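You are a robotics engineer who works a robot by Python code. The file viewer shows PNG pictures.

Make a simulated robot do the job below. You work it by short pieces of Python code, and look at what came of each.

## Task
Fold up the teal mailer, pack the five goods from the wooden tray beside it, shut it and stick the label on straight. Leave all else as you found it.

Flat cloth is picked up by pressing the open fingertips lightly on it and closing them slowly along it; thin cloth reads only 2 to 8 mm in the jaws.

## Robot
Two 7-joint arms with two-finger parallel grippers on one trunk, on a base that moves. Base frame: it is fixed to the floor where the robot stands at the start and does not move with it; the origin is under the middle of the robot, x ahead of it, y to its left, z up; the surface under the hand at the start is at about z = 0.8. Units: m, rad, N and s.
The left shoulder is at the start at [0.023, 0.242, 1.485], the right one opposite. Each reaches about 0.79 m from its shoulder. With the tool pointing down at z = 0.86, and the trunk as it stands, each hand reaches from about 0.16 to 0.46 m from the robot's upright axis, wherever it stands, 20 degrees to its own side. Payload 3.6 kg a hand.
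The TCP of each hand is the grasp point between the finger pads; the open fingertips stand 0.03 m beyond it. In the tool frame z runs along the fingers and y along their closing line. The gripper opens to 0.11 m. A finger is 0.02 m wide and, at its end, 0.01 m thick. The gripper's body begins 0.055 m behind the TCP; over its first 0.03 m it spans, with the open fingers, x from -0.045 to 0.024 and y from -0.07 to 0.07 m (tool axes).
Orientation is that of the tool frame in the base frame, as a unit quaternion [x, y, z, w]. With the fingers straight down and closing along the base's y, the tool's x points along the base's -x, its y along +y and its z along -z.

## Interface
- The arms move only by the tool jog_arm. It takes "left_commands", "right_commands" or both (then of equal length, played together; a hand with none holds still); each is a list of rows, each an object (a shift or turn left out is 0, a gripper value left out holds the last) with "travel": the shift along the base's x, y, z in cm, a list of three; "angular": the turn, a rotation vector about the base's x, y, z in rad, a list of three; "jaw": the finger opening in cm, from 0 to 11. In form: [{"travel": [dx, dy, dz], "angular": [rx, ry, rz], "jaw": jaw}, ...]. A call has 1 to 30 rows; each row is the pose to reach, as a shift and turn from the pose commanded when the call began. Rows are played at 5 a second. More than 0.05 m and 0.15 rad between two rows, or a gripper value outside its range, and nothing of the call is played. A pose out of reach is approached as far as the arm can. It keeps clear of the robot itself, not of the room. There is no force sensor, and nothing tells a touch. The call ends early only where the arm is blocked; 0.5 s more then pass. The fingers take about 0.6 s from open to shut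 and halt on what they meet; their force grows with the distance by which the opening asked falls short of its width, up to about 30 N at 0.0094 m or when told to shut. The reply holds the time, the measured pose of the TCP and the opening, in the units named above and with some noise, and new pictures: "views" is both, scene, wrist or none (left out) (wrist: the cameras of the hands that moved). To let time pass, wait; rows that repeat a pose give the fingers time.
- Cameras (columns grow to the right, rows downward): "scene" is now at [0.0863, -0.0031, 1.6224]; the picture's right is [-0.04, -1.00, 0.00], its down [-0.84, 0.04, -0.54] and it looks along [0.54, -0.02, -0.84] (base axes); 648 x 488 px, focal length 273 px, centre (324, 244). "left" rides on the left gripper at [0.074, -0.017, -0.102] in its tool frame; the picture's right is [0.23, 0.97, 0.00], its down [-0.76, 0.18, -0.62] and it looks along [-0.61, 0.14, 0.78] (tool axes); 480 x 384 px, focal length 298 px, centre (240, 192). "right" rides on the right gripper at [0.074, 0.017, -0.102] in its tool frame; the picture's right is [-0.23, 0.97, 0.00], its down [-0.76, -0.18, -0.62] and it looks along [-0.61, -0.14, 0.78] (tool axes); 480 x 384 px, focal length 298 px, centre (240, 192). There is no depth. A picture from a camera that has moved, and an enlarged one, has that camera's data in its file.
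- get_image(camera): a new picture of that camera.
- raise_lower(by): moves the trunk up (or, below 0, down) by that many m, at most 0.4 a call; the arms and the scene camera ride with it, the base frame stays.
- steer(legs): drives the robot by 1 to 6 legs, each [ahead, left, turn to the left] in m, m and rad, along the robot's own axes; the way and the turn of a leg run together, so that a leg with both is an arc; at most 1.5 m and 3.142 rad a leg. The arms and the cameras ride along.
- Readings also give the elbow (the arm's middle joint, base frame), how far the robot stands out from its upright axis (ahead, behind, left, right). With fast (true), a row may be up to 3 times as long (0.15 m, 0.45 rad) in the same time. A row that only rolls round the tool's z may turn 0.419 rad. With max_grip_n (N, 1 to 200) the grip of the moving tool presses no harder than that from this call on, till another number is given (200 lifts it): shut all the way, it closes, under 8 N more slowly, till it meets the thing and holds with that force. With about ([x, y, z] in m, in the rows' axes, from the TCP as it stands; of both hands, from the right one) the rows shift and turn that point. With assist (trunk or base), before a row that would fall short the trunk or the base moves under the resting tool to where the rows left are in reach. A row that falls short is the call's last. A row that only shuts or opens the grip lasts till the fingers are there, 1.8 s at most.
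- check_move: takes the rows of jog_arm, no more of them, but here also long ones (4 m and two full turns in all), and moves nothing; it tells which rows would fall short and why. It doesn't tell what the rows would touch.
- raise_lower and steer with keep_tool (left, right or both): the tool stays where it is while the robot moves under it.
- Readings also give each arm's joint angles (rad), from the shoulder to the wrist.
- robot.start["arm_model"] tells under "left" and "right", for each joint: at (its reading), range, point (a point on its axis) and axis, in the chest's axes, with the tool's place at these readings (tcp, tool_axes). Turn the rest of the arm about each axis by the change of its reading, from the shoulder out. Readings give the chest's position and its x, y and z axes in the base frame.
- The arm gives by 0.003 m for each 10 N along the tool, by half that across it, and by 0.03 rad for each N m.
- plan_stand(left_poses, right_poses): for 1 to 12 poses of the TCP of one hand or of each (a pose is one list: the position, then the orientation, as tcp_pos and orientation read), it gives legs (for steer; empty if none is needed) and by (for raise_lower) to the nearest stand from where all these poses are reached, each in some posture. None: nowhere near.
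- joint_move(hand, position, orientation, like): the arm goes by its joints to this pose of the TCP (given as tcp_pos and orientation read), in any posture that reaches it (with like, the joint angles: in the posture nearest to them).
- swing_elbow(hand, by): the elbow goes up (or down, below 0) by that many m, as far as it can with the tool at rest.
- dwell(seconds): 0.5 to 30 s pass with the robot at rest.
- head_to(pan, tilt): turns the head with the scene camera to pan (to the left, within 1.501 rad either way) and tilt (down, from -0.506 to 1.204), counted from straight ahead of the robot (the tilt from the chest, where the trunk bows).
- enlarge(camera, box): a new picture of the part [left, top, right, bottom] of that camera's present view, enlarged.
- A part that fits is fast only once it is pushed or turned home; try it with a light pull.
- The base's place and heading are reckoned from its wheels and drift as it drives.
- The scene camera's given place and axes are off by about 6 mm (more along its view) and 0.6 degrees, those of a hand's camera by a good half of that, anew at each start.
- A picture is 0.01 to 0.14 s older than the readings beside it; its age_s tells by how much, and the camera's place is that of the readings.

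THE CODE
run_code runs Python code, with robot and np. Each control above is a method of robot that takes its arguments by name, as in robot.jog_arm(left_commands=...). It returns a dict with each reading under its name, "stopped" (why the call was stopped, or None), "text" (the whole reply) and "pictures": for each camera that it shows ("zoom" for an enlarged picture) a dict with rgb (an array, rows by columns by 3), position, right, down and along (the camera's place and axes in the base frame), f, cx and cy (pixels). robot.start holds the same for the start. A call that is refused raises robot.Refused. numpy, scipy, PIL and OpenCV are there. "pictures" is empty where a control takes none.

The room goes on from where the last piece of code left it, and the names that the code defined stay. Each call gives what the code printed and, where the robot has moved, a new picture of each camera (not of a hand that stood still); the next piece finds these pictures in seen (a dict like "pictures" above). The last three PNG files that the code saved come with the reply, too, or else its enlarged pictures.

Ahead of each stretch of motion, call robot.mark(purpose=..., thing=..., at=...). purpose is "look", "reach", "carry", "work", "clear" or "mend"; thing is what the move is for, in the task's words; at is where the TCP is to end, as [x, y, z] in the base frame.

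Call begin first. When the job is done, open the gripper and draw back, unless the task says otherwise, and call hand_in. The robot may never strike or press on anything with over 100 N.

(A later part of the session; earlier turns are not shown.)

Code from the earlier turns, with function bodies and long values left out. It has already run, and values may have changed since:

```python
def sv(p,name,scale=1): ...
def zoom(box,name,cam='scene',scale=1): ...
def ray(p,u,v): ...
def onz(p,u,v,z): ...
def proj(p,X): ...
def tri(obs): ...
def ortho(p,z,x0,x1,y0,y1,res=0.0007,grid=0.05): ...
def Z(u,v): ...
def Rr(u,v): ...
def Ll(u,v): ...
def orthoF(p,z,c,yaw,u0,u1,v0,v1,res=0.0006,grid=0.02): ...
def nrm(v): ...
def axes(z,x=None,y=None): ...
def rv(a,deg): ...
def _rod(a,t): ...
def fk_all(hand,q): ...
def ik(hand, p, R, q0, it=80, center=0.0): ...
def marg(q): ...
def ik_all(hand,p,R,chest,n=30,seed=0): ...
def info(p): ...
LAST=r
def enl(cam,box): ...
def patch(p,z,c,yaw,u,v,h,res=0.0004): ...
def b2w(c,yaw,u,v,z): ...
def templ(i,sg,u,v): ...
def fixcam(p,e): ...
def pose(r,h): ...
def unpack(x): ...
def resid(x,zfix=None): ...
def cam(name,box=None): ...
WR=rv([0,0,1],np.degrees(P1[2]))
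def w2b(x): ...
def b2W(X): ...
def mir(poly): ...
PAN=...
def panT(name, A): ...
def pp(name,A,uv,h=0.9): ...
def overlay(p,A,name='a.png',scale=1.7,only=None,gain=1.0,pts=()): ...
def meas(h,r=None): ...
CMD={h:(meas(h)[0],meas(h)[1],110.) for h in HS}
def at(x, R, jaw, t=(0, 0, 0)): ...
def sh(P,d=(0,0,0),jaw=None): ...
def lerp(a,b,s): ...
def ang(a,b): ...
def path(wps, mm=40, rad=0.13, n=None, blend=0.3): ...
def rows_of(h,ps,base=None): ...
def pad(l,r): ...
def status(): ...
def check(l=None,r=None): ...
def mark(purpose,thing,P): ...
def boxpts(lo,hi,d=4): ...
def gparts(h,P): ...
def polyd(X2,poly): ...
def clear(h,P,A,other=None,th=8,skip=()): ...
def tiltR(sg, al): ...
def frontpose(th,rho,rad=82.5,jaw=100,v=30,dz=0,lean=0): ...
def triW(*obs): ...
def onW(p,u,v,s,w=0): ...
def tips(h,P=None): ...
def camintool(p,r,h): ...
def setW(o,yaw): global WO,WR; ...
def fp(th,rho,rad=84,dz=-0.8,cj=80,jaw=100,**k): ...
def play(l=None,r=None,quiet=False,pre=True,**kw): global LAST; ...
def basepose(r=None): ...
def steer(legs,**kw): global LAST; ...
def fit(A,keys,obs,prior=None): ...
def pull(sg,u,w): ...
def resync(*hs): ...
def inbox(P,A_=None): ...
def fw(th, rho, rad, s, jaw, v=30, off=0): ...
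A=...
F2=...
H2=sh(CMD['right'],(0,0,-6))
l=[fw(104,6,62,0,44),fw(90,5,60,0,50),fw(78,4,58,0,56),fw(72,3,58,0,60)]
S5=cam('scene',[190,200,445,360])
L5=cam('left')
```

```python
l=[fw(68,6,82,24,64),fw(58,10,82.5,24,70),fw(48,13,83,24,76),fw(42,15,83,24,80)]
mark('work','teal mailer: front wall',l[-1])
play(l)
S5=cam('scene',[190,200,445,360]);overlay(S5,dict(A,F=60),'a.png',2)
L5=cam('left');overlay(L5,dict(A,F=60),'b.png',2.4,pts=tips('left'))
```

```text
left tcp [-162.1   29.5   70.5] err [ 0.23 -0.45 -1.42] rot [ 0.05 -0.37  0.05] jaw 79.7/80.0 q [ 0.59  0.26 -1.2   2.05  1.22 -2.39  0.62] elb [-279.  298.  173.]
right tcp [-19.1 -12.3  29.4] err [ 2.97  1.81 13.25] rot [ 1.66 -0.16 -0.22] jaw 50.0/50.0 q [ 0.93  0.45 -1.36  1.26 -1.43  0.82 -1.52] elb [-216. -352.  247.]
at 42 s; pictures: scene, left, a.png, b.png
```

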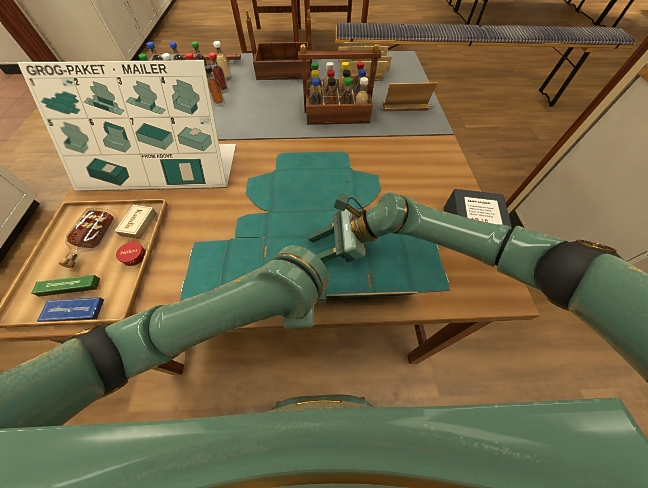

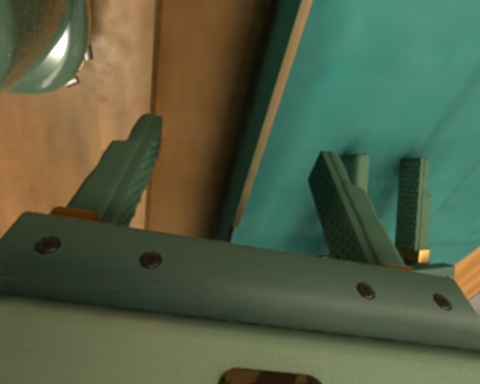

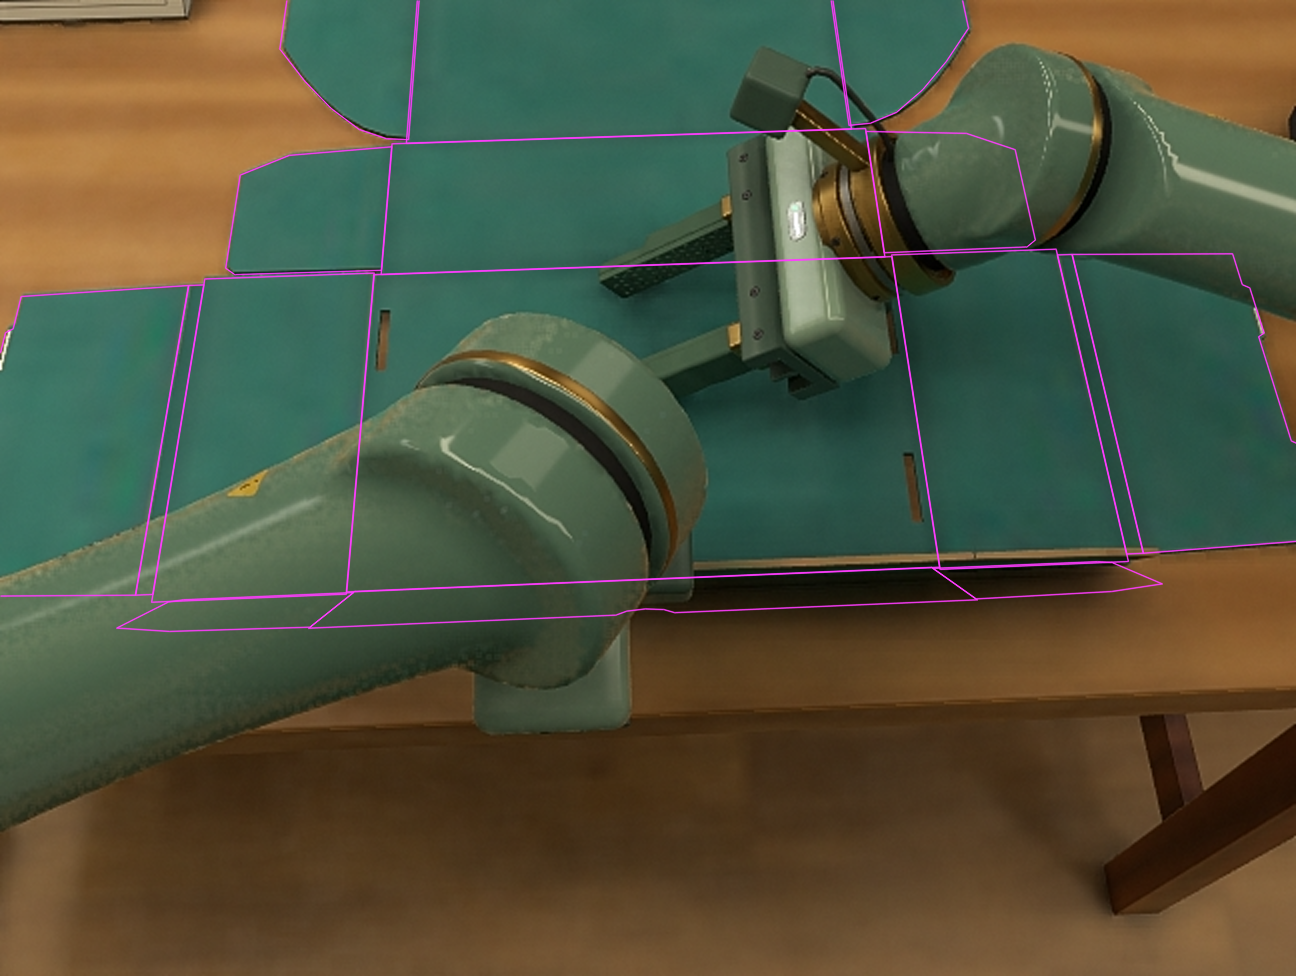

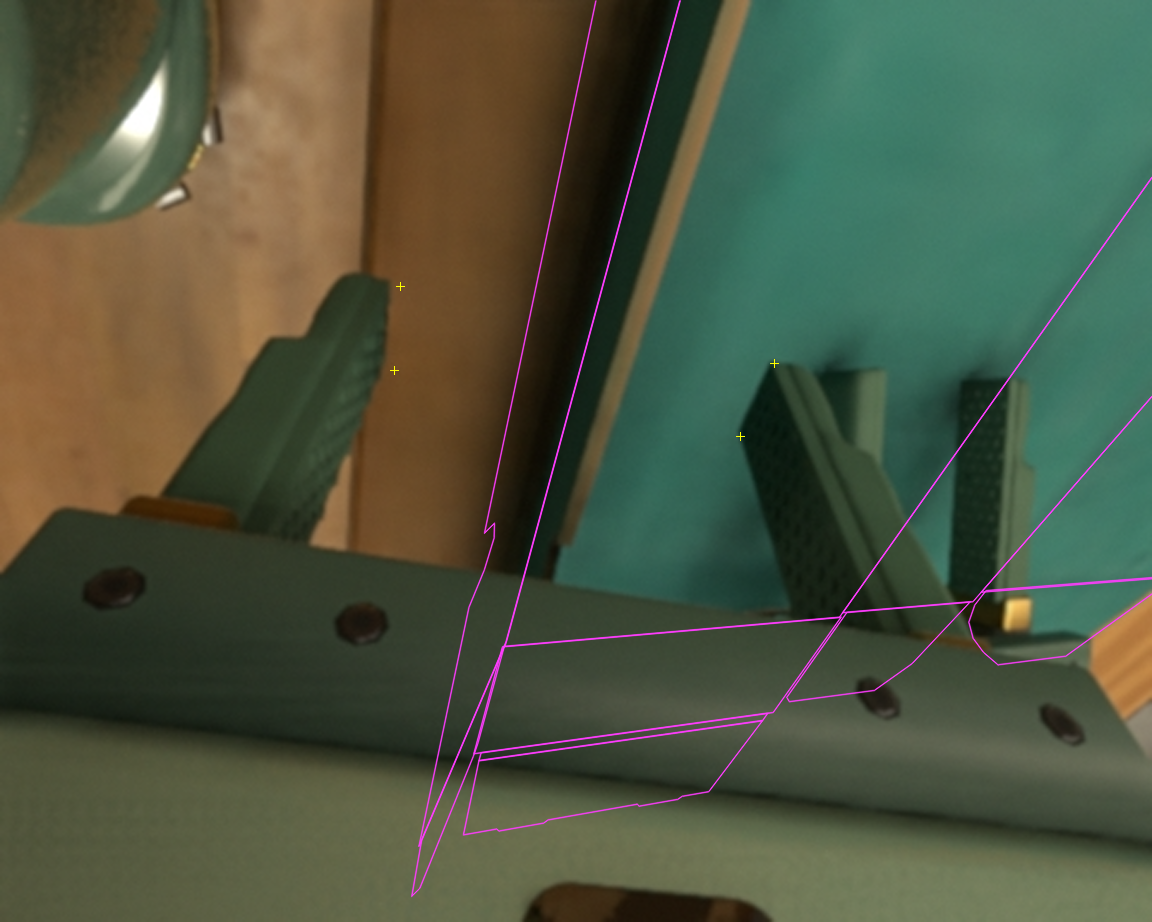

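```python
A=fit(dict(A,F=72),['F'],[(S5,975,555,2,'F',(-164,-125)),(L5,567,545,2.4,'F',(-164,11))])
def chestW(dz=0):
    c=b2W(LAST['chest position']);C=WR.T@np.array(LAST['chest axes']).T;U,_,Vt=np.linalg.svd(C);C=U@Vt
    if dz: c=c+C[:,0]*[1,1,0]*(-dz*0.145)+[0,0,dz];C=C@rv([0,1,0],-dz*0.0224)
    return c,C
def track(h,ps,dz=0,shift=(0,0,0),q0=None,show=True,every=1):
    c,C=chestW(dz);c=c+shift;q=np.array(LAST[h+'_joint angles'] if q0 is None else q0);out=[]
    for i,P in enumerate(ps):
        q,e=ik(h,C.T@(P[0]-c)/1e3,C.T@P[1],q,it=40,center=0.3);pts=fk_all(h,q)[2]@C.T*1e3+c
        out.append((q,e,pts))
        if show and (i%every==0 or i==len(ps)-1 or e>1e-3): print(i,'e%.1f'%(e*1e3),q.round(2),'elb',pts[3].round(),'wr',pts[5].round(),'d',round(np.linalg.norm(pts[5]-pts[1])))
    return out
def onpanel(pan,A_,uv,z,x,jaw,t=(0,0,30),h=0.9):
    R,_=panT(pan,A_);return at(pp(pan,A_,uv,h),R@axes(z,x=x),jaw,t)
def earpinch(A_,jaw=0,psi=28,s=45,g=137):
    a=np.radians(psi);return onpanel('eBR',A_,(82+s,-g),[-np.sin(a),np.cos(a),0],[1,0,0],jaw)
def frontpinch(A_,jaw=0,v=40,depth=38,lean=0):
    a=np.radians(lean);return onpanel('F',A_,(-164+depth,v),[np.cos(a),-np.sin(a),0],[0,1,0],jaw)
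A2={'u':-150,'v':0,'yaw':0,'F':90}
sched=[(-5,25,45),(10,25,30),(25,25,12),(40,22,0),(60,18,0),(80,10,0),(92,0,0),(110,-8,0),(125,-13,0),(140,-16,0)]
ps=[earpinch(dict(A2,B=th,eBR=ph,w=w)) for th,ph,w in sched]
for dz in (0,-80):
    print('dz',dz);track('right',path([CMD['right'],ps[0]])+ps,dz=dz,every=2)
for P,(th,ph,w) in zip(ps,sched): print(th,clear('right',P,dict(A2,B=th,eBR=ph,w=w),th=15,skip=('eBR',)))
print(chestW(),chestW(-80))
```

```text
{'F': 70.9} res mm [-0.4  0.4  0.1  1.8]
dz 0
0 e0.0 [ 0.95  0.45 -1.38  1.22 -1.44  0.91 -1.45] elb [-213. -349.  251.] wr [ -12. -173.  138.] d 525
2 e0.0 [ 0.98  0.45 -1.38  1.14 -1.42  1.1  -1.35] elb [-206. -350.  259.] wr [   9. -193.  145.] d 537
4 e0.0 [ 1.02  0.44 -1.38  1.03 -1.39  1.3  -1.28] elb [-199. -346.  266.] wr [  29. -214.  148.] d 551
6 e0.0 [ 1.05  0.41 -1.39  0.88 -1.38  1.51 -1.23] elb [-191. -337.  272.] wr [  49. -236.  146.] d 568
8 e0.0 [ 1.09  0.35 -1.44  0.67 -1.37  1.75 -1.22] elb [-182. -321.  277.] wr [  65. -260.  140.] d 586
10 e0.2 [ 1.12  0.19 -1.54  0.24 -1.42  2.13 -1.37] elb [-169. -270.  280.] wr [  78. -285.  131.] d 603
11 e11.2 [ 1.14  0.25 -1.62  0.32 -1.3   2.12 -1.25] elb [-170. -288.  283.] wr [  78. -298.  135.] d 602
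12 e23.1 [ 1.16  0.28 -1.67  0.33 -1.23  2.16 -1.16] elb [-170. -297.  287.] wr [  79. -309.  139.] d 601
13 e23.1 [ 1.16  0.28 -1.68  0.33 -1.22  2.15 -1.16] elb [-170. -297.  287.] wr [  79. -309.  138.] d 601
14 e0.0 [ 1.12  0.44 -1.54  0.66 -1.24  1.82 -1.07] elb [-185. -347.  288.] wr [  63. -312.  142.] d 586
16 e0.0 [ 0.95  0.72 -1.32  1.23 -1.26  1.26 -1.07] elb [-242. -425.  279.] wr [  -4. -316.  155.] d 524
18 e0.0 [ 0.68  0.89 -1.11  1.56 -1.22  0.92 -1.61] elb [-306. -465.  267.] wr [ -78. -328.  153.] d 469
20 e0.0 [ 0.56  0.88 -0.97  1.6  -1.33  0.99 -2.21] elb [-326. -465.  253.] wr [ -92. -329.  150.] d 460
22 e0.0 [ 0.28  0.88 -0.75  1.76 -1.49  0.81 -2.58] elb [-377. -468.  234.] wr [-145. -323.  140.] d 427
dz -80
0 e0.0 [ 1.1   0.58 -1.41  1.53 -1.53  0.89 -1.16] elb [-194. -387.  208.] wr [ -12. -173.  138.] d 474
2 e0.0 [ 1.13  0.59 -1.39  1.46 -1.46  1.08 -1.09] elb [-192. -390.  215.] wr [   9. -193.  145.] d 486
4 e0.0 [ 1.15  0.59 -1.38  1.37 -1.41  1.26 -1.02] elb [-188. -390.  220.] wr [  29. -214.  148.] d 502
6 e0.0 [ 1.17  0.58 -1.38  1.25 -1.37  1.45 -0.96] elb [-185. -388.  225.] wr [  49. -236.  146.] d 520
8 e0.0 [ 1.19  0.57 -1.4   1.13 -1.33  1.63 -0.9 ] elb [-180. -385.  229.] wr [  65. -260.  140.] d 538
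10 e0.0 [ 1.22  0.56 -1.44  1.   -1.28  1.81 -0.85] elb [-175. -380.  233.] wr [  78. -285.  131.] d 555
12 e0.0 [ 1.24  0.53 -1.51  0.85 -1.24  2.   -0.81] elb [-171. -374.  235.] wr [  87. -312.  120.] d 571
14 e0.0 [ 1.21  0.67 -1.43  1.12 -1.25  1.71 -0.75] elb [-192. -410.  239.] wr [  63. -312.  142.] d 539
16 e0.0 [ 1.05  0.87 -1.28  1.53 -1.29  1.25 -0.84] elb [-243. -460.  233.] wr [  -4. -316.  155.] d 474
18 e0.0 [ 0.81  1.04 -1.11  1.82 -1.25  0.89 -1.37] elb [-302. -495.  228.] wr [ -78. -328.  153.] d 414
20 e0.0 [ 0.7   1.05 -1.01  1.87 -1.3   0.93 -1.98] elb [-316. -498.  220.] wr [ -92. -329.  150.] d 404
22 e0.0 [ 0.47  1.1  -0.88  2.03 -1.44  0.67 -2.3 ] elb [-355. -508.  215.] wr [-145. -323.  140.] d 366
-5 {'f+|B': 6.4, 'f-|B': 6.4, 'cam|dR': 11.8, 'body|table': 5.4, 'wrist|disp': -5.2, 'wrist|label': 7.1}
10 {'f+|B': 6.4, 'f-|B': 6.4, 'cam|dR': 11.8, 'wrist|disp': 10.5}
25 {'f+|B': 6.4, 'f-|B': 6.4, 'cam|dR': 11.8}
40 {'f+|B': 6.4, 'f-|B': 6.4, 'cam|dR': 10.2, 'body|table': 11.3}
60 {'f+|B': 6.4, 'f-|B': 6.4, 'cam|dR': 8.7}
80 {'f+|B': 6.4, 'f-|B': 6.4, 'cam|dR': 6.5}
92 {'f+|B': 6.4, 'f-|B': 6.4, 'cam|dR': 5.5}
110 {'f+|B': 6.4, 'f-|B': 6.4, 'cam|dR': 9.8}
125 {'f+|B': 6.4, 'f-|B': 6.4, 'body|iR': 10.9, 'body|table': 12.7}
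140 {'f+|B': 6.4, 'f-|B': 6.4, 'body|iR': -0.6, 'body|table': 1.2}
(array([-455.7162,    1.8486,  442.8   ]), array([[ 0.9949,  0.0005,  0.1005],
       [-0.0005,  1.    , -0.0001],
       [-0.1005, -0.    ,  0.9949]])) (array([-444.1749,    1.8427,  362.8   ]), array([[ 0.9913,  0.0005,  0.1315],
       [-0.0005,  1.    , -0.0001],
       [-0.1315, -0.    ,  0.9913]]))
at 42 s; pictures: none, as the robot has not moved
```

```python
def trunk(by,keep='both'):
    global LAST
    LAST=robot.raise_lower(by=by,keep_tool=keep) if keep else robot.raise_lower(by=by)
    print(LAST['stopped'],[x for x in LAST['text'].split('\n') if 'reach' in x or 'chest p' in x or 'stands' in x]);status()
mark('reach','teal mailer: back wall',CMD['right'])
trunk(-0.08)
S5=cam('scene');overlay(S5,A,'a.png',2)
```

```text
None ['stands out: [0.528, 0.322, 0.365, 0.463]', 'chest position: [0.2197, 0.0871, 1.166]']
left tcp [-163.    28.7   71. ] err [-0.61 -1.25 -0.92] rot [ 0.05 -0.37  0.05] jaw 79.7/80.0 q [ 0.94  0.26 -1.32  2.25  1.87 -2.8   1.27] elb [-191.  297.  148.]
right tcp [-19.2 -12.7  29.5] err [ 2.85  1.47 13.35] rot [ 1.67 -0.24 -0.07] jaw 50.0/50.0 q [ 1.11  0.6  -1.41  1.62 -1.57  0.78 -1.16] elb [-189. -392.  202.]
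at 44 s; pictures: scene, a.png
```

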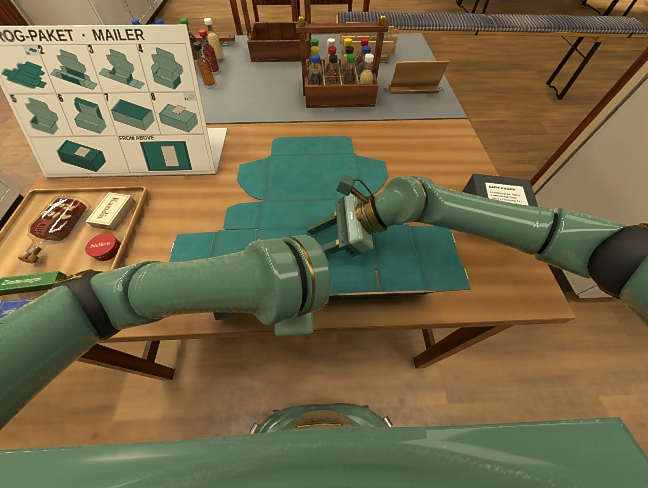

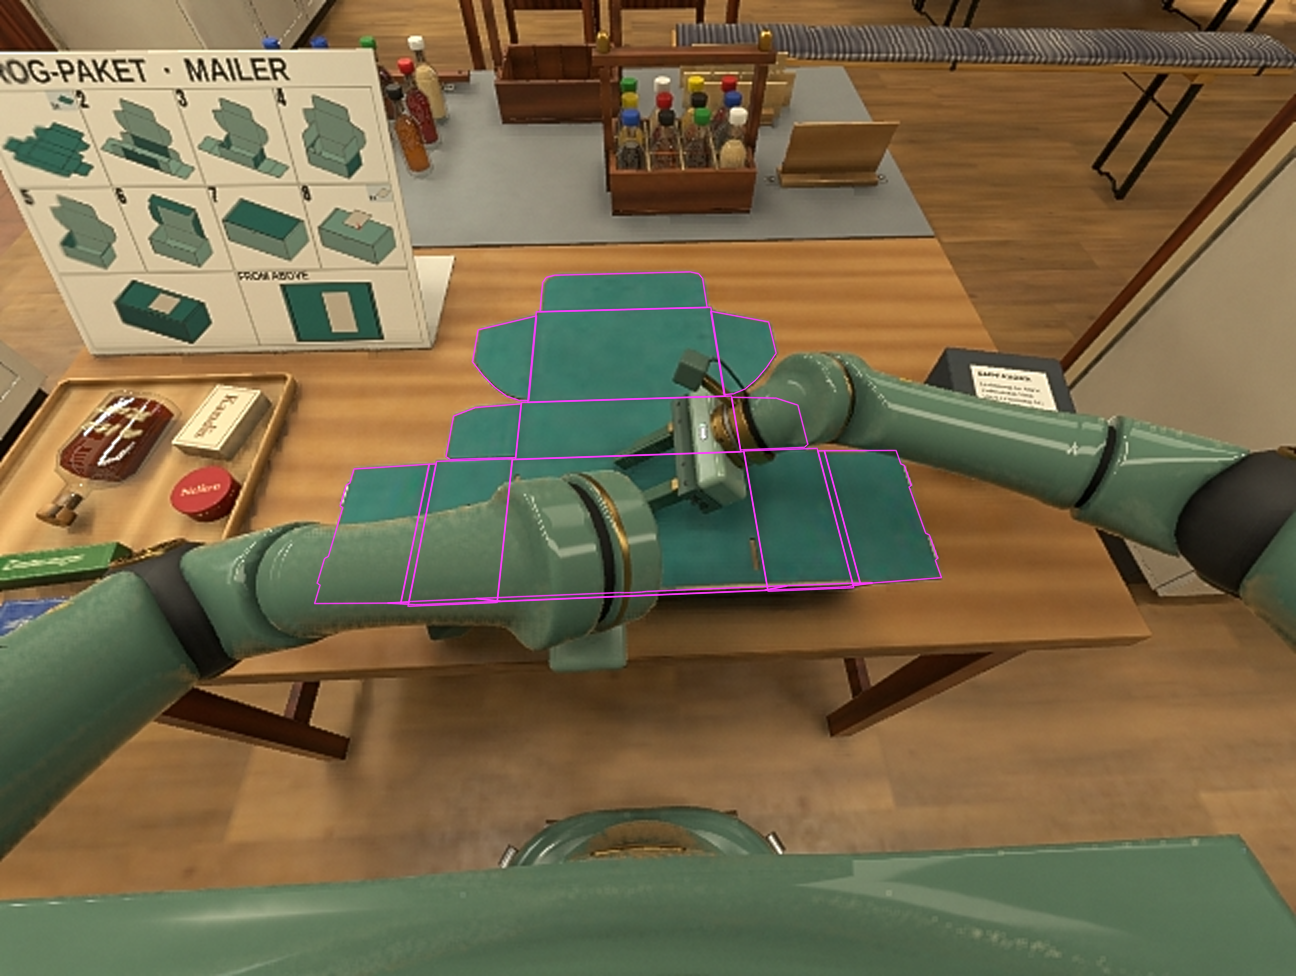

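```python
resync('left')
FP=lambda A_,jaw=0:frontpinch(A_,jaw,v=20,depth=38,lean=30)
A2=dict(A,u=-150,yaw=0,v=0)
WAIT=sh(earpinch(dict(A2,B=0,eBR=35,w=70),jaw=60),(15,-55,55))
l1=path([CMD['left'],FP(dict(A,F=74),40)],mm=25)
r1=path([CMD['right'],sh(CMD['right'],(0,-10,50)),sh(WAIT,(-20,40,20)),WAIT])
l2=[FP(dict(A,F=74),0)]
l3=path([l2[0],FP(dict(A,u=-75,F=100,w=.5)),FP(dict(A,u=-95,F=120,w=.5)),FP(dict(A,u=-105,F=138,w=.5))],rad=0.12,blend=0.3)
l4=path([l3[-1],FP(dict(A,u=-115,F=112,w=2)),FP(dict(A2,u=-135,F=94,w=30)),FP(dict(A2,F=88,w=100))],mm=25,rad=0.12)
print(len(l1),len(r1),len(l3),len(l4))
o=track('left',l1+l2+l3+l4,every=4)
check(l1+l2+l3+l4);check(None,r1)
for a,b in zip(*pad(l1,r1)[:2]): print(clear('left',a,A,b),clear('right',b,A))
print(clear('left',l3[-1],dict(A,u=-105,F=138),WAIT,th=20))
```

```text
5 15 10 10
0 e0.0 [ 1.3   0.37 -1.63  2.3   1.52 -2.05  0.99] elb [-140.  329.  234.] wr [-212.   50.  253.] d 300
4 e0.0 [ 1.02  0.68 -1.42  2.39  1.09 -1.45  0.41] elb [-214.  417.  195.] wr [-202.  130.  226.] d 275
8 e0.0 [ 1.08  0.66 -1.33  2.21  1.57 -1.42  0.29] elb [-200.  412.  207.] wr [-139.  130.  234.] d 323
12 e0.0 [ 1.08  0.58 -1.28  1.89  2.11 -1.55  0.16] elb [-188.  391.  202.] wr [-63. 130. 206.] d 399
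16 e0.0 [ 0.95  0.49 -1.13  1.72  2.31 -1.8   0.24] elb [-201.  367.  168.] wr [-35. 130. 176.] d 436
20 e0.0 [ 1.01  0.64 -1.25  2.22  1.8  -1.53  0.36] elb [-207.  408.  194.] wr [-140.  130.  237.] d 321
23 e2.8 [ 1.17  0.65 -1.36  2.51  1.58 -1.57  0.66] elb [-186.  409.  225.] wr [-212.  129.  290.] d 242
24 e17.0 [ 1.27  0.62 -1.37  2.51  1.65 -1.58  0.71] elb [-168.  400.  246.] wr [-210.  121.  311.] d 242
25 e29.3 [ 1.39  0.58 -1.38  2.51  1.72 -1.57  0.76] elb [-150.  389.  274.] wr [-211.  113.  334.] d 242
check 26 rows: left hand would fall short: row 24, 25, 26 (row 24: joint 4 at its end (1 is at the shoulder); short by 0.005 m and 0.017 rad; the last pose is in reach with the trunk moved by 0.1 m; with assist the robot looks for a place from which the rows are in reach)
check 15 rows: every row is in reach
{} {}
{} {}
{} {}
{} {}
{} {}
{} {}
{} {}
{} {}
{} {}
{} {}
{} {}
{} {}
{} {}
{} {}
{} {}
{'f+|base': 18.3, 'body|base': 18.2, 'f+|F': -0.5, 'f-|F': -0.5}
at 44 s; pictures: scene
```

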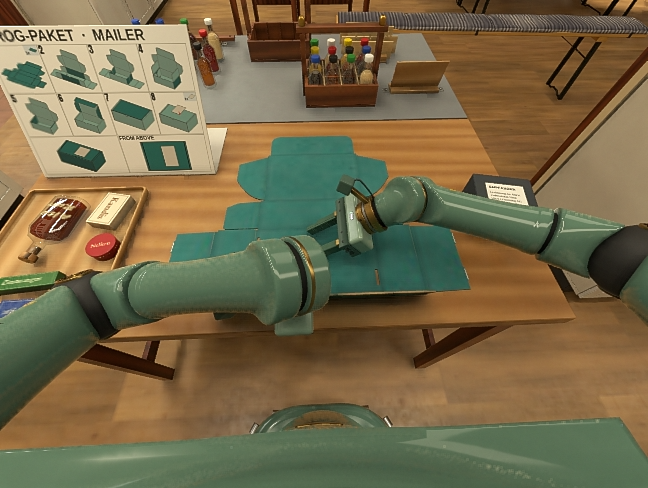

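```python
FP=lambda A_,jaw=0:frontpinch(A_,jaw,v=-28,depth=38,lean=22)
A2=dict(A,u=-145,yaw=0,v=0)
l1=path([CMD['left'],FP(dict(A,F=74),40)],mm=25)
l2=[FP(dict(A,F=74),0)]
l3=path([l2[0],FP(dict(A,u=-75,F=100,w=.5)),FP(dict(A,u=-95,F=120,w=.5)),FP(dict(A,u=-105,F=138,w=.5))],rad=0.12,blend=0.3)
l4=path([l3[-1],FP(dict(A,u=-115,F=112,w=2)),FP(dict(A2,u=-135,F=94,w=30)),FP(dict(A2,F=90,w=100))],mm=25,rad=0.12)
o=track('left',l1+l2+l3+l4,every=4)
check(l1+l2+l3+l4)
l1=path([CMD['left'],FP(dict(A,F=74),40)],n=8)
for a,b in list(zip(*pad(l1,r1)[:2]))[:9]: print(clear('left',a,A,b))
print(clear('left',l3[-1],dict(A,u=-105,F=138),WAIT,th=20))
```

```text
0 e0.0 [ 1.28  0.33 -1.61  2.27  1.5  -2.05  0.98] elb [-139.  317.  228.] wr [-212.   38.  252.] d 308
4 e0.0 [ 1.19  0.41 -1.51  2.22  1.35 -1.66  0.65] elb [-157.  341.  209.] wr [-183.   54.  244.] d 320
8 e0.0 [ 1.23  0.4  -1.42  1.93  1.88 -1.57  0.4 ] elb [-150.  338.  221.] wr [-95.  55. 239.] d 390
12 e0.0 [ 1.09  0.29 -1.27  1.55  2.34 -1.85  0.31] elb [-162.  307.  186.] wr [-19.  55. 186.] d 470
16 e0.0 [ 1.11  0.37 -1.32  1.83  2.08 -1.71  0.39] elb [-164.  329.  193.] wr [-75.  55. 218.] d 412
20 e0.0 [ 1.31  0.39 -1.51  2.3   1.65 -1.63  0.8 ] elb [-139.  335.  240.] wr [-196.   54.  282.] d 298
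23 e0.0 [ 1.6   0.34 -1.52  2.43  1.77 -1.6   1.  ] elb [-111.  318.  322.] wr [-227.   54.  349.] d 265
check 24 rows: every row is in reach
{}
{}
{}
{}
{}
{}
{}
{}
{}
{'f+|base': 19.1, 'f+|F': -0.5, 'f-|F': -0.5}
at 44 s; pictures: scene
```

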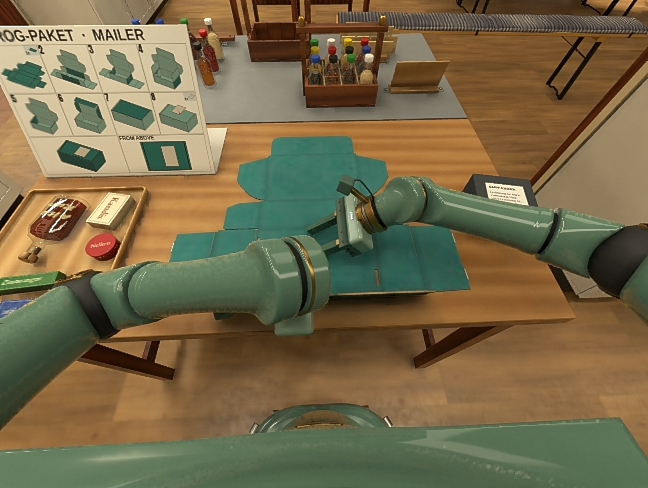

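```python
l1=path([CMD['left'],FP(dict(A,F=74),40)],n=11)+[FP(dict(A,F=74),25),FP(dict(A,F=74),10),FP(dict(A,F=74),0)]
mark('reach','teal mailer: front wall',l1[-1])
if play(l1,r1):
    mark('work','teal mailer: front wall',l3[-1])
    play(l3)
S5=cam('scene',[150,130,500,380]);overlay(S5,dict(A,u=-105,F=136),'a.png',2)
```

```text
left tcp [-156.9  -16.4   69.3] err [-0.06  0.43 -0.63] rot [ 0.15  0.14 -0.09] jaw 2.5/0.0 q [ 0.66  0.26 -1.08  2.28  1.24 -2.18  0.5 ] elb [-252.  298.   93.]
right tcp [   8.6 -211.3  149.5] err [2.52 0.19 1.52] rot [-0.32 -0.31  0.21] jaw 60.5/60.0 q [ 1.5   0.77 -1.54  1.18 -1.31  1.96 -0.57] elb [-175. -436.  302.]
left tcp [-132.7  -16.5   51.1] err [0.89 0.21 1.65] rot [-0.07 -0.25 -0.1 ] jaw 2.5/0.0 q [ 0.93  0.19 -1.01  1.45  2.42 -2.2   0.5 ] elb [-184.  280.  142.]
right tcp [   8.5 -211.5  149.5] err [2.44 0.08 1.52] rot [-0.32 -0.31  0.21] jaw 60.5/60.0 q [ 1.51  0.77 -1.54  1.18 -1.31  1.96 -0.57] elb [-175. -436.  302.]
at 51 s; pictures: scene, right, left, a.png
```

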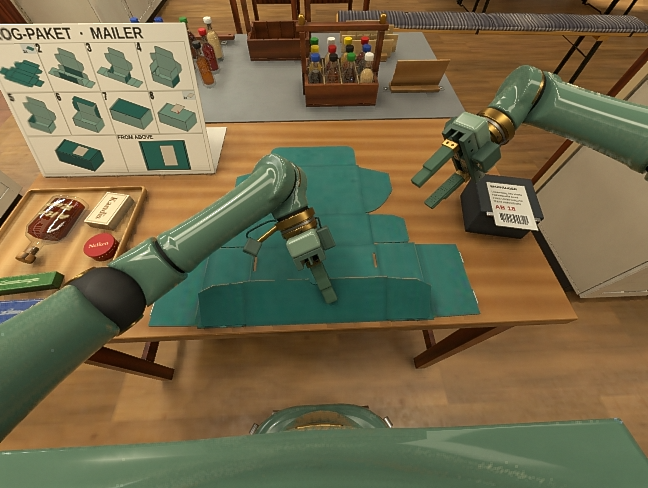

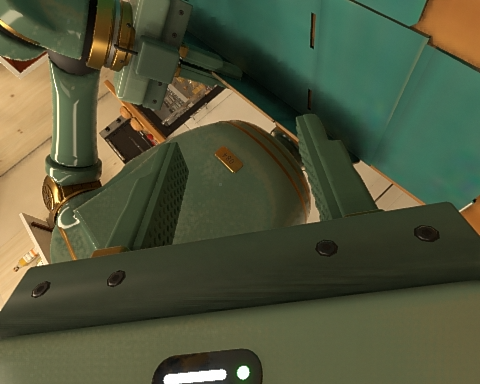

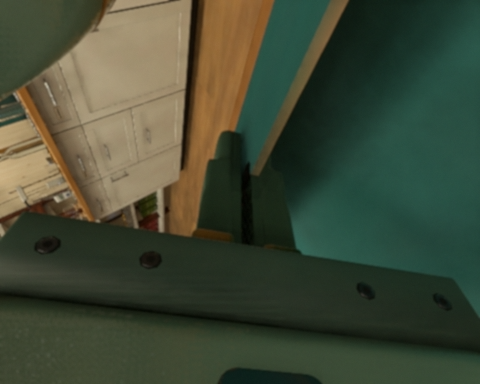

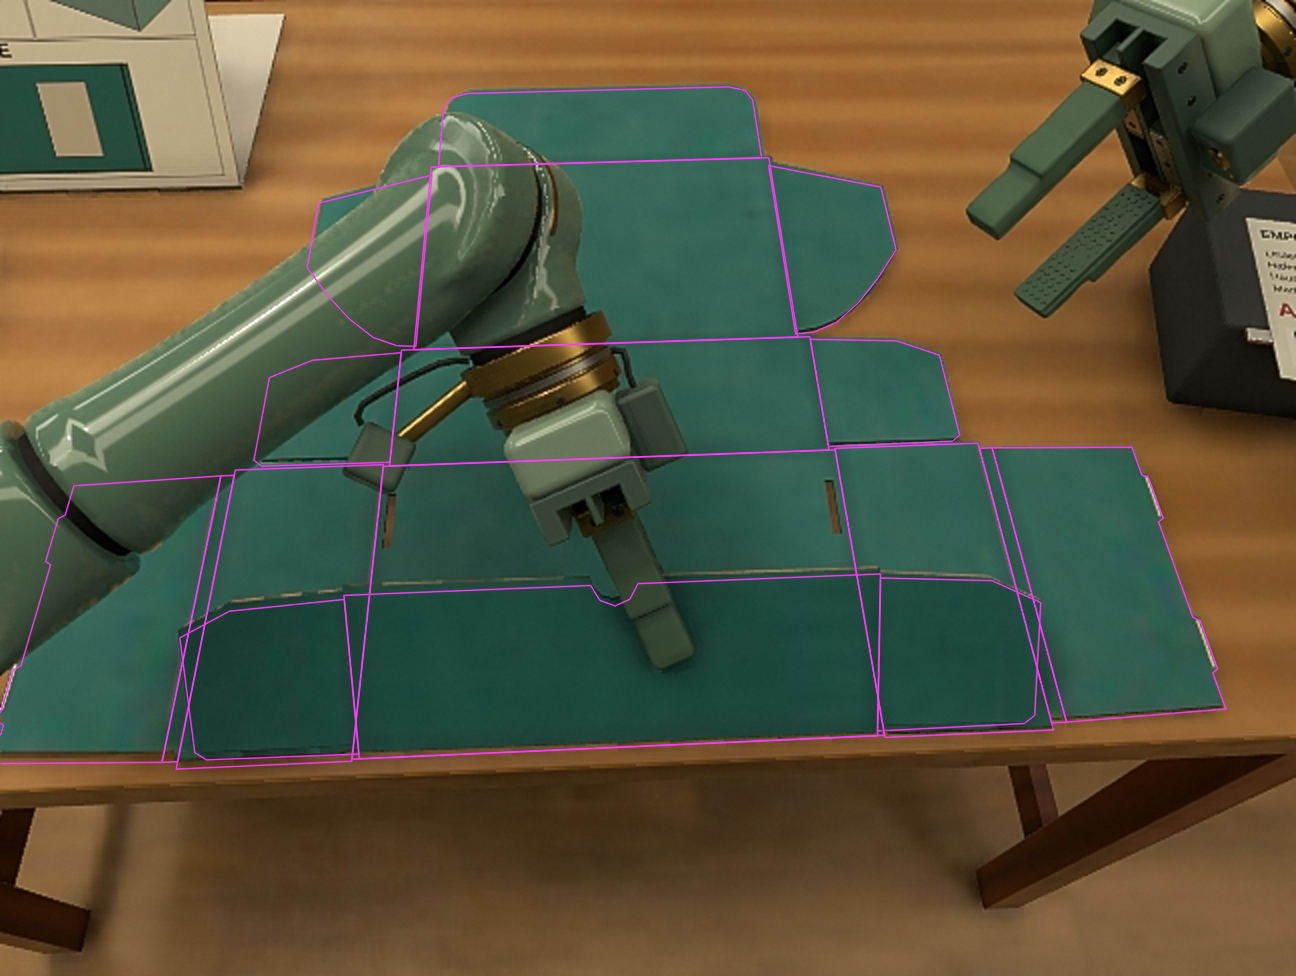

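```python
resync('right')
mark('carry','teal mailer: lift it to get under the back wall',l4[-1])
play(l4)
S5=cam('scene');overlay(S5,dict(A2,F=90,w=100),'a.png',2)
R5=cam('right');overlay(R5,dict(A2,F=90,w=100),'b.png',2.4)
```

```text
NOT PLAYED: left hand would fall short: row 10 (row 10: the arm would meet the robot's body; short by 0.007 m and 0.0 rad; the last pose is in reach with the trunk moved by 0.05 m; with assist the robot looks for a place from which the rows are in reach)
at 51 s; pictures: scene, a.png, b.png
```

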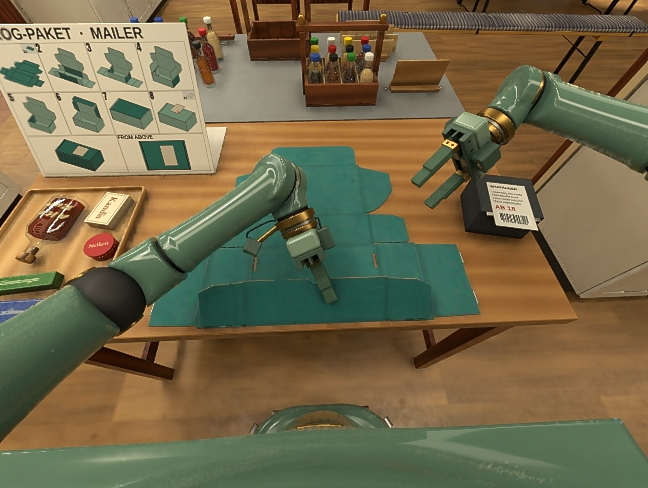

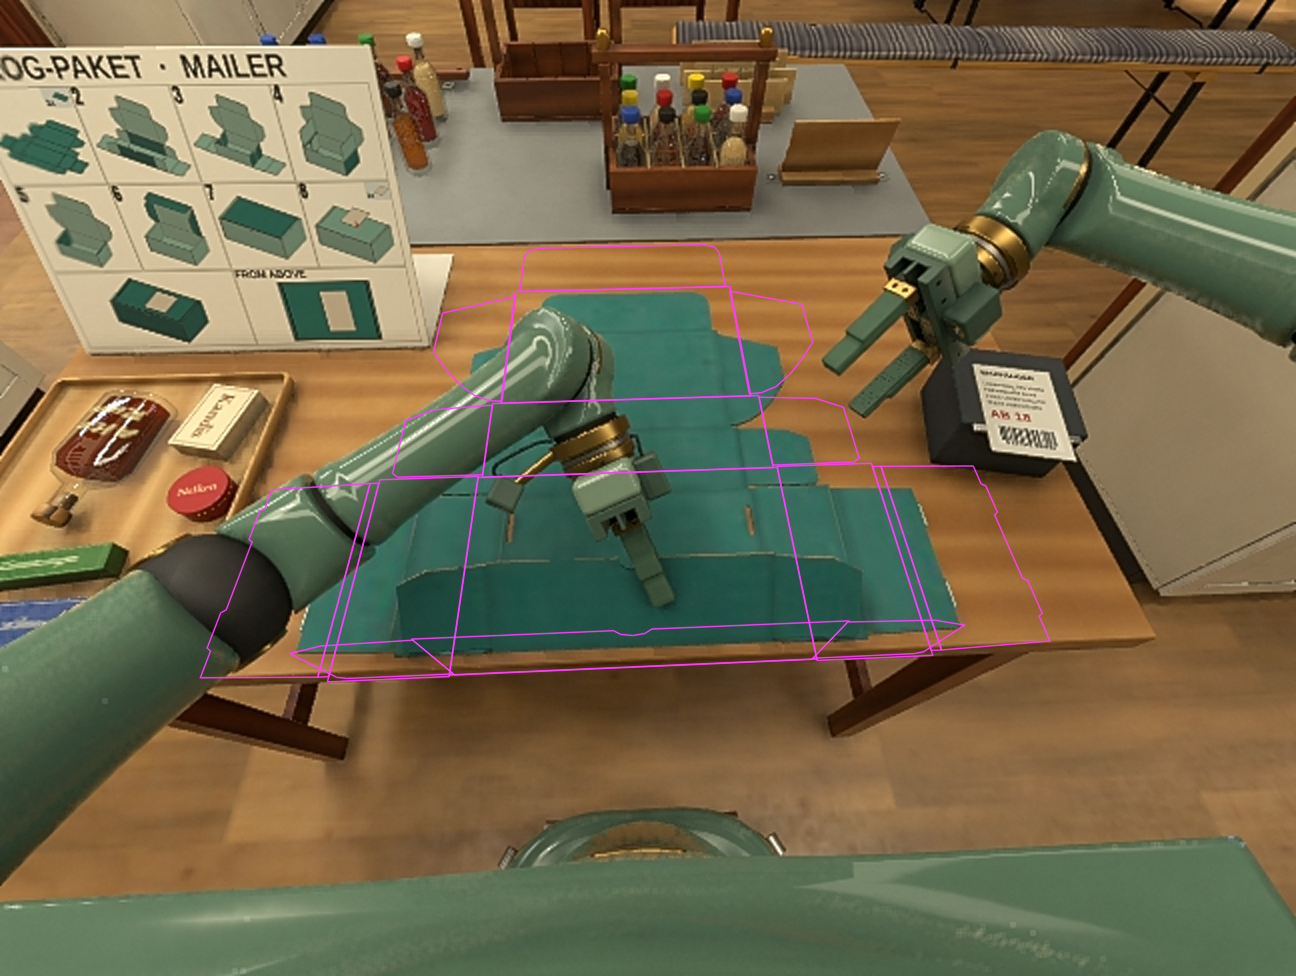

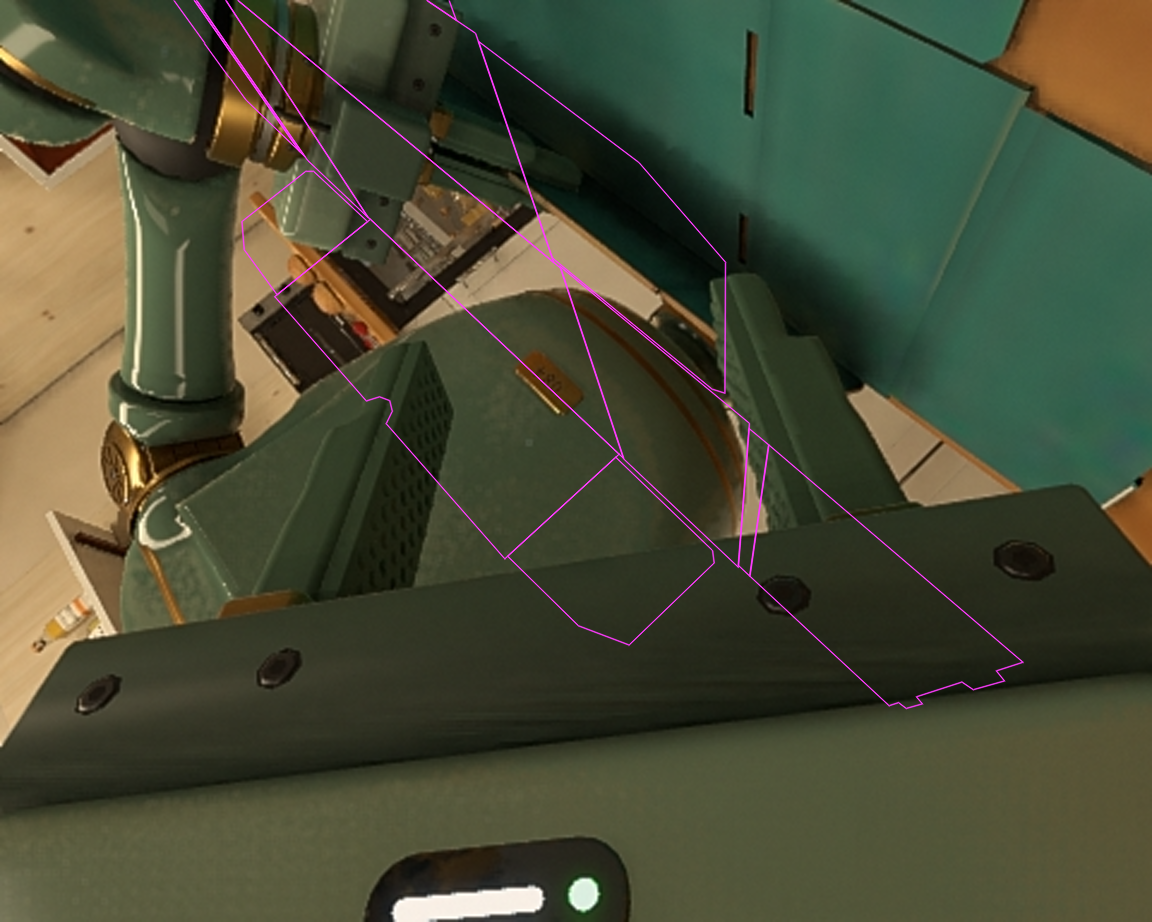

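```python
A2=dict(A,u=-130,yaw=0,v=0)
l4=path([CMD['left'],FP(dict(A,u=-112,F=112,w=2)),FP(dict(A2,u=-124,F=94,w=30)),FP(dict(A2,F=90,w=100))],mm=25,rad=0.12)
mark('carry','teal mailer: lift it to get under the back wall',l4[-1])
play(l4)
S5=cam('scene',[130,100,560,400]);sv(S5,'a.png',2)
R5=cam('right');sv(R5,'b.png',2.4)
```

```text
left tcp [-213.8  -14.6  173.5] err [-1.82  2.21  0.78] rot [-0.07  0.65 -0.11] jaw 2.5/0.0 q [ 1.14  0.24 -1.13  2.39  2.   -2.25  1.13] elb [-151.  290.  196.]
right tcp [   8.8 -211.4  149.5] err [0.29 0.07 0.  ] rot [0. 0. 0.] jaw 60.5/60.0 q [ 1.5   0.77 -1.54  1.18 -1.31  1.96 -0.57] elb [-175. -436.  302.]
at 53 s; pictures: scene, left, a.png, b.png
```

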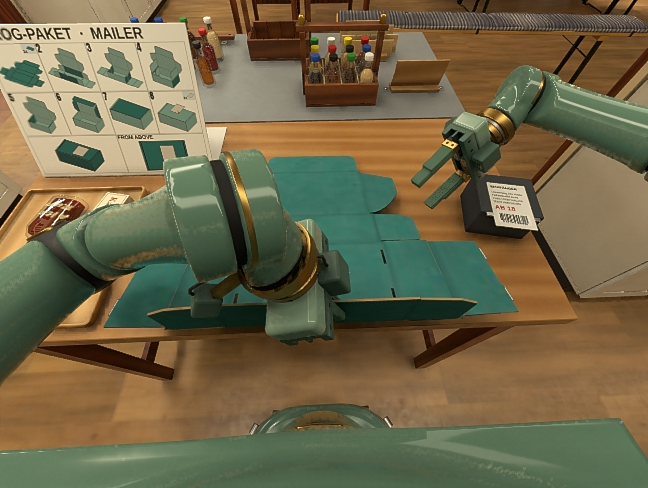

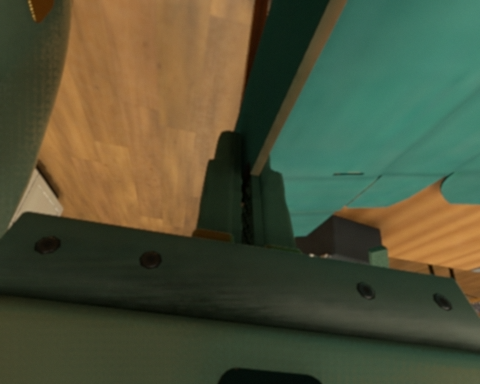

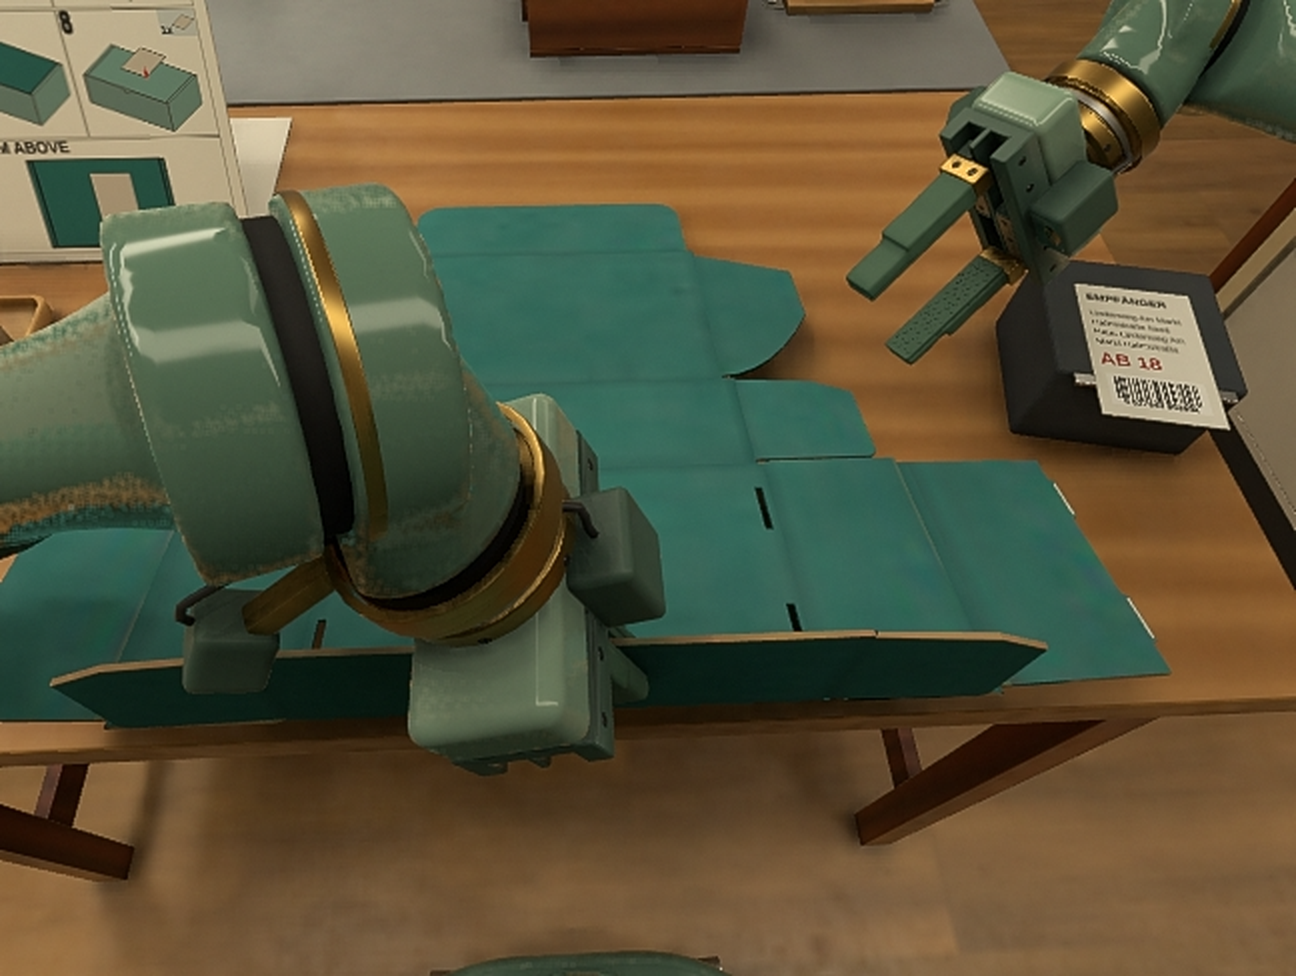

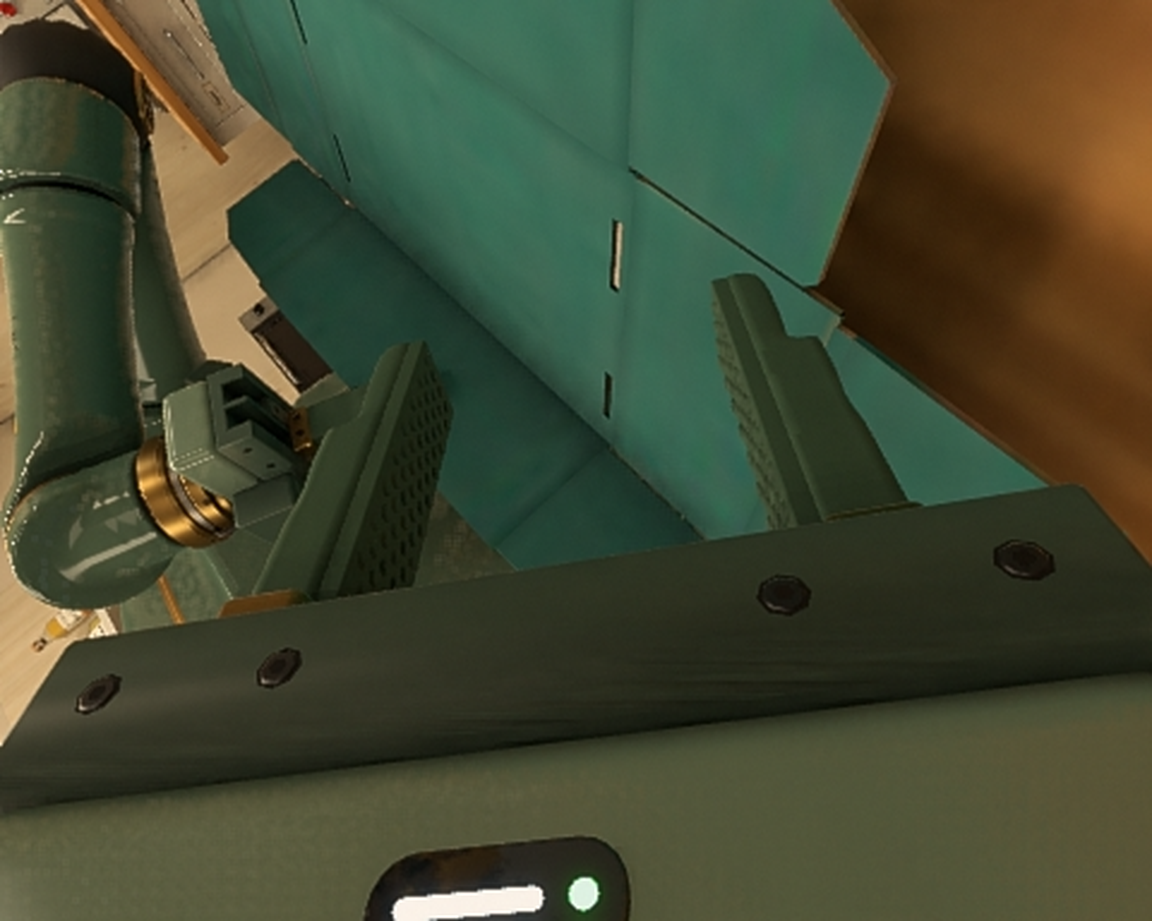

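```python
def panT(name,A):
    par,pt,ax,_=PAN[name]
    if par is None: return rv([0,0,1],A.get('yaw',0))@rv([0,1,0],A.get('pitch',0))@rv([1,0,0],A.get('roll',0)),np.array([A.get('u',0),A.get('v',0),A.get('w',0)],float)
    R,t=panT(par,A); Ri=rv([ax[0],ax[1],0],A.get(name,0)); c=np.array([pt[0],pt[1],0.9])
    return R@Ri,R@(c-Ri@c)+t
obs=[(S5,852,391,2,'eBR',(147,-201.5)),(S5,735,380,2,'B',(162.5,-125)),(S5,765,508,2,'base',(43,-122)),(S5,1168,673,2,'iR',(-76.5,-298.6)),(S5,1038,461,2,'iR',(76.5,-298.6)),(S5,891,459,2,'oR',(83,-211)),(S5,1047,647,2,'eFR',(-147,-201.5)),(S5,52,683,2,'eFL',(-147,201.5)),(S5,877,633,2,'F',(-164,-125)),(S5,790,271,2,'dR',(291.5,-190.5)),(S5,693,254,2,'lid',(323,-117.5)),
(R5,891,80,2.4,'eBR',(147,-201.5)),(R5,617,255,2.4,'base',(43,-122)),(R5,608,395,2.4,'base',(-43,-122)),(R5,842,315,2.4,'oR',(83,-211)),(R5,229,208,2.4,'eFL',(-147,201.5)),(R5,340,157,2.4,'base',(-43,122))]
A3=fit(dict(A2,w=80,pitch=12,F=100),['u','v','w','yaw','pitch','roll','F','B','lid','oR','iR','eBR','dR'],obs)
overlay(S5,A3,'a.png',2);overlay(R5,A3,'b.png',2.4)
print(pp('eBR',A3,[(85,-201),(147,-201),(127,-137)]),pp('F',A3,(-126,-28)),FP(A3)[0],meas('left')[0])
```

```text
{'u': -133.5, 'v': 1.6, 'w': 82.3, 'yaw': -0.1, 'pitch': 13.5, 'roll': 0.1, 'F': 75.7, 'B': 0.2, 'lid': 1.9, 'oR': -1.7, 'iR': 2.4, 'eBR': 0.7, 'dR': 1.6} res mm [-0.8 -0.8 -0.4 -0.1 -0.3 -0.7  2.3  1.7 -1.7 -0.6  1.1 -0.5 -0.3 -1.  -0.4 -0.1 -0.6  1.9 -0.7 -0.1 -0.4 -0.1  0.6  0.  -0.1  1.4  0.7  0.5  0.8
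 -0.4 -1.7  0.3  1.7 -1.2]
[[ -50.8553 -199.5418   63.9049]
 [   9.4817 -199.6475   49.6419]
 [ -10.0239 -135.6167   53.5905]] [-213.6989  -26.336   146.2658] [-214.0631  -15.1442  174.0976] [-213.8164  -14.5545  173.5   ]
at 53 s; pictures: a.png, b.png
```

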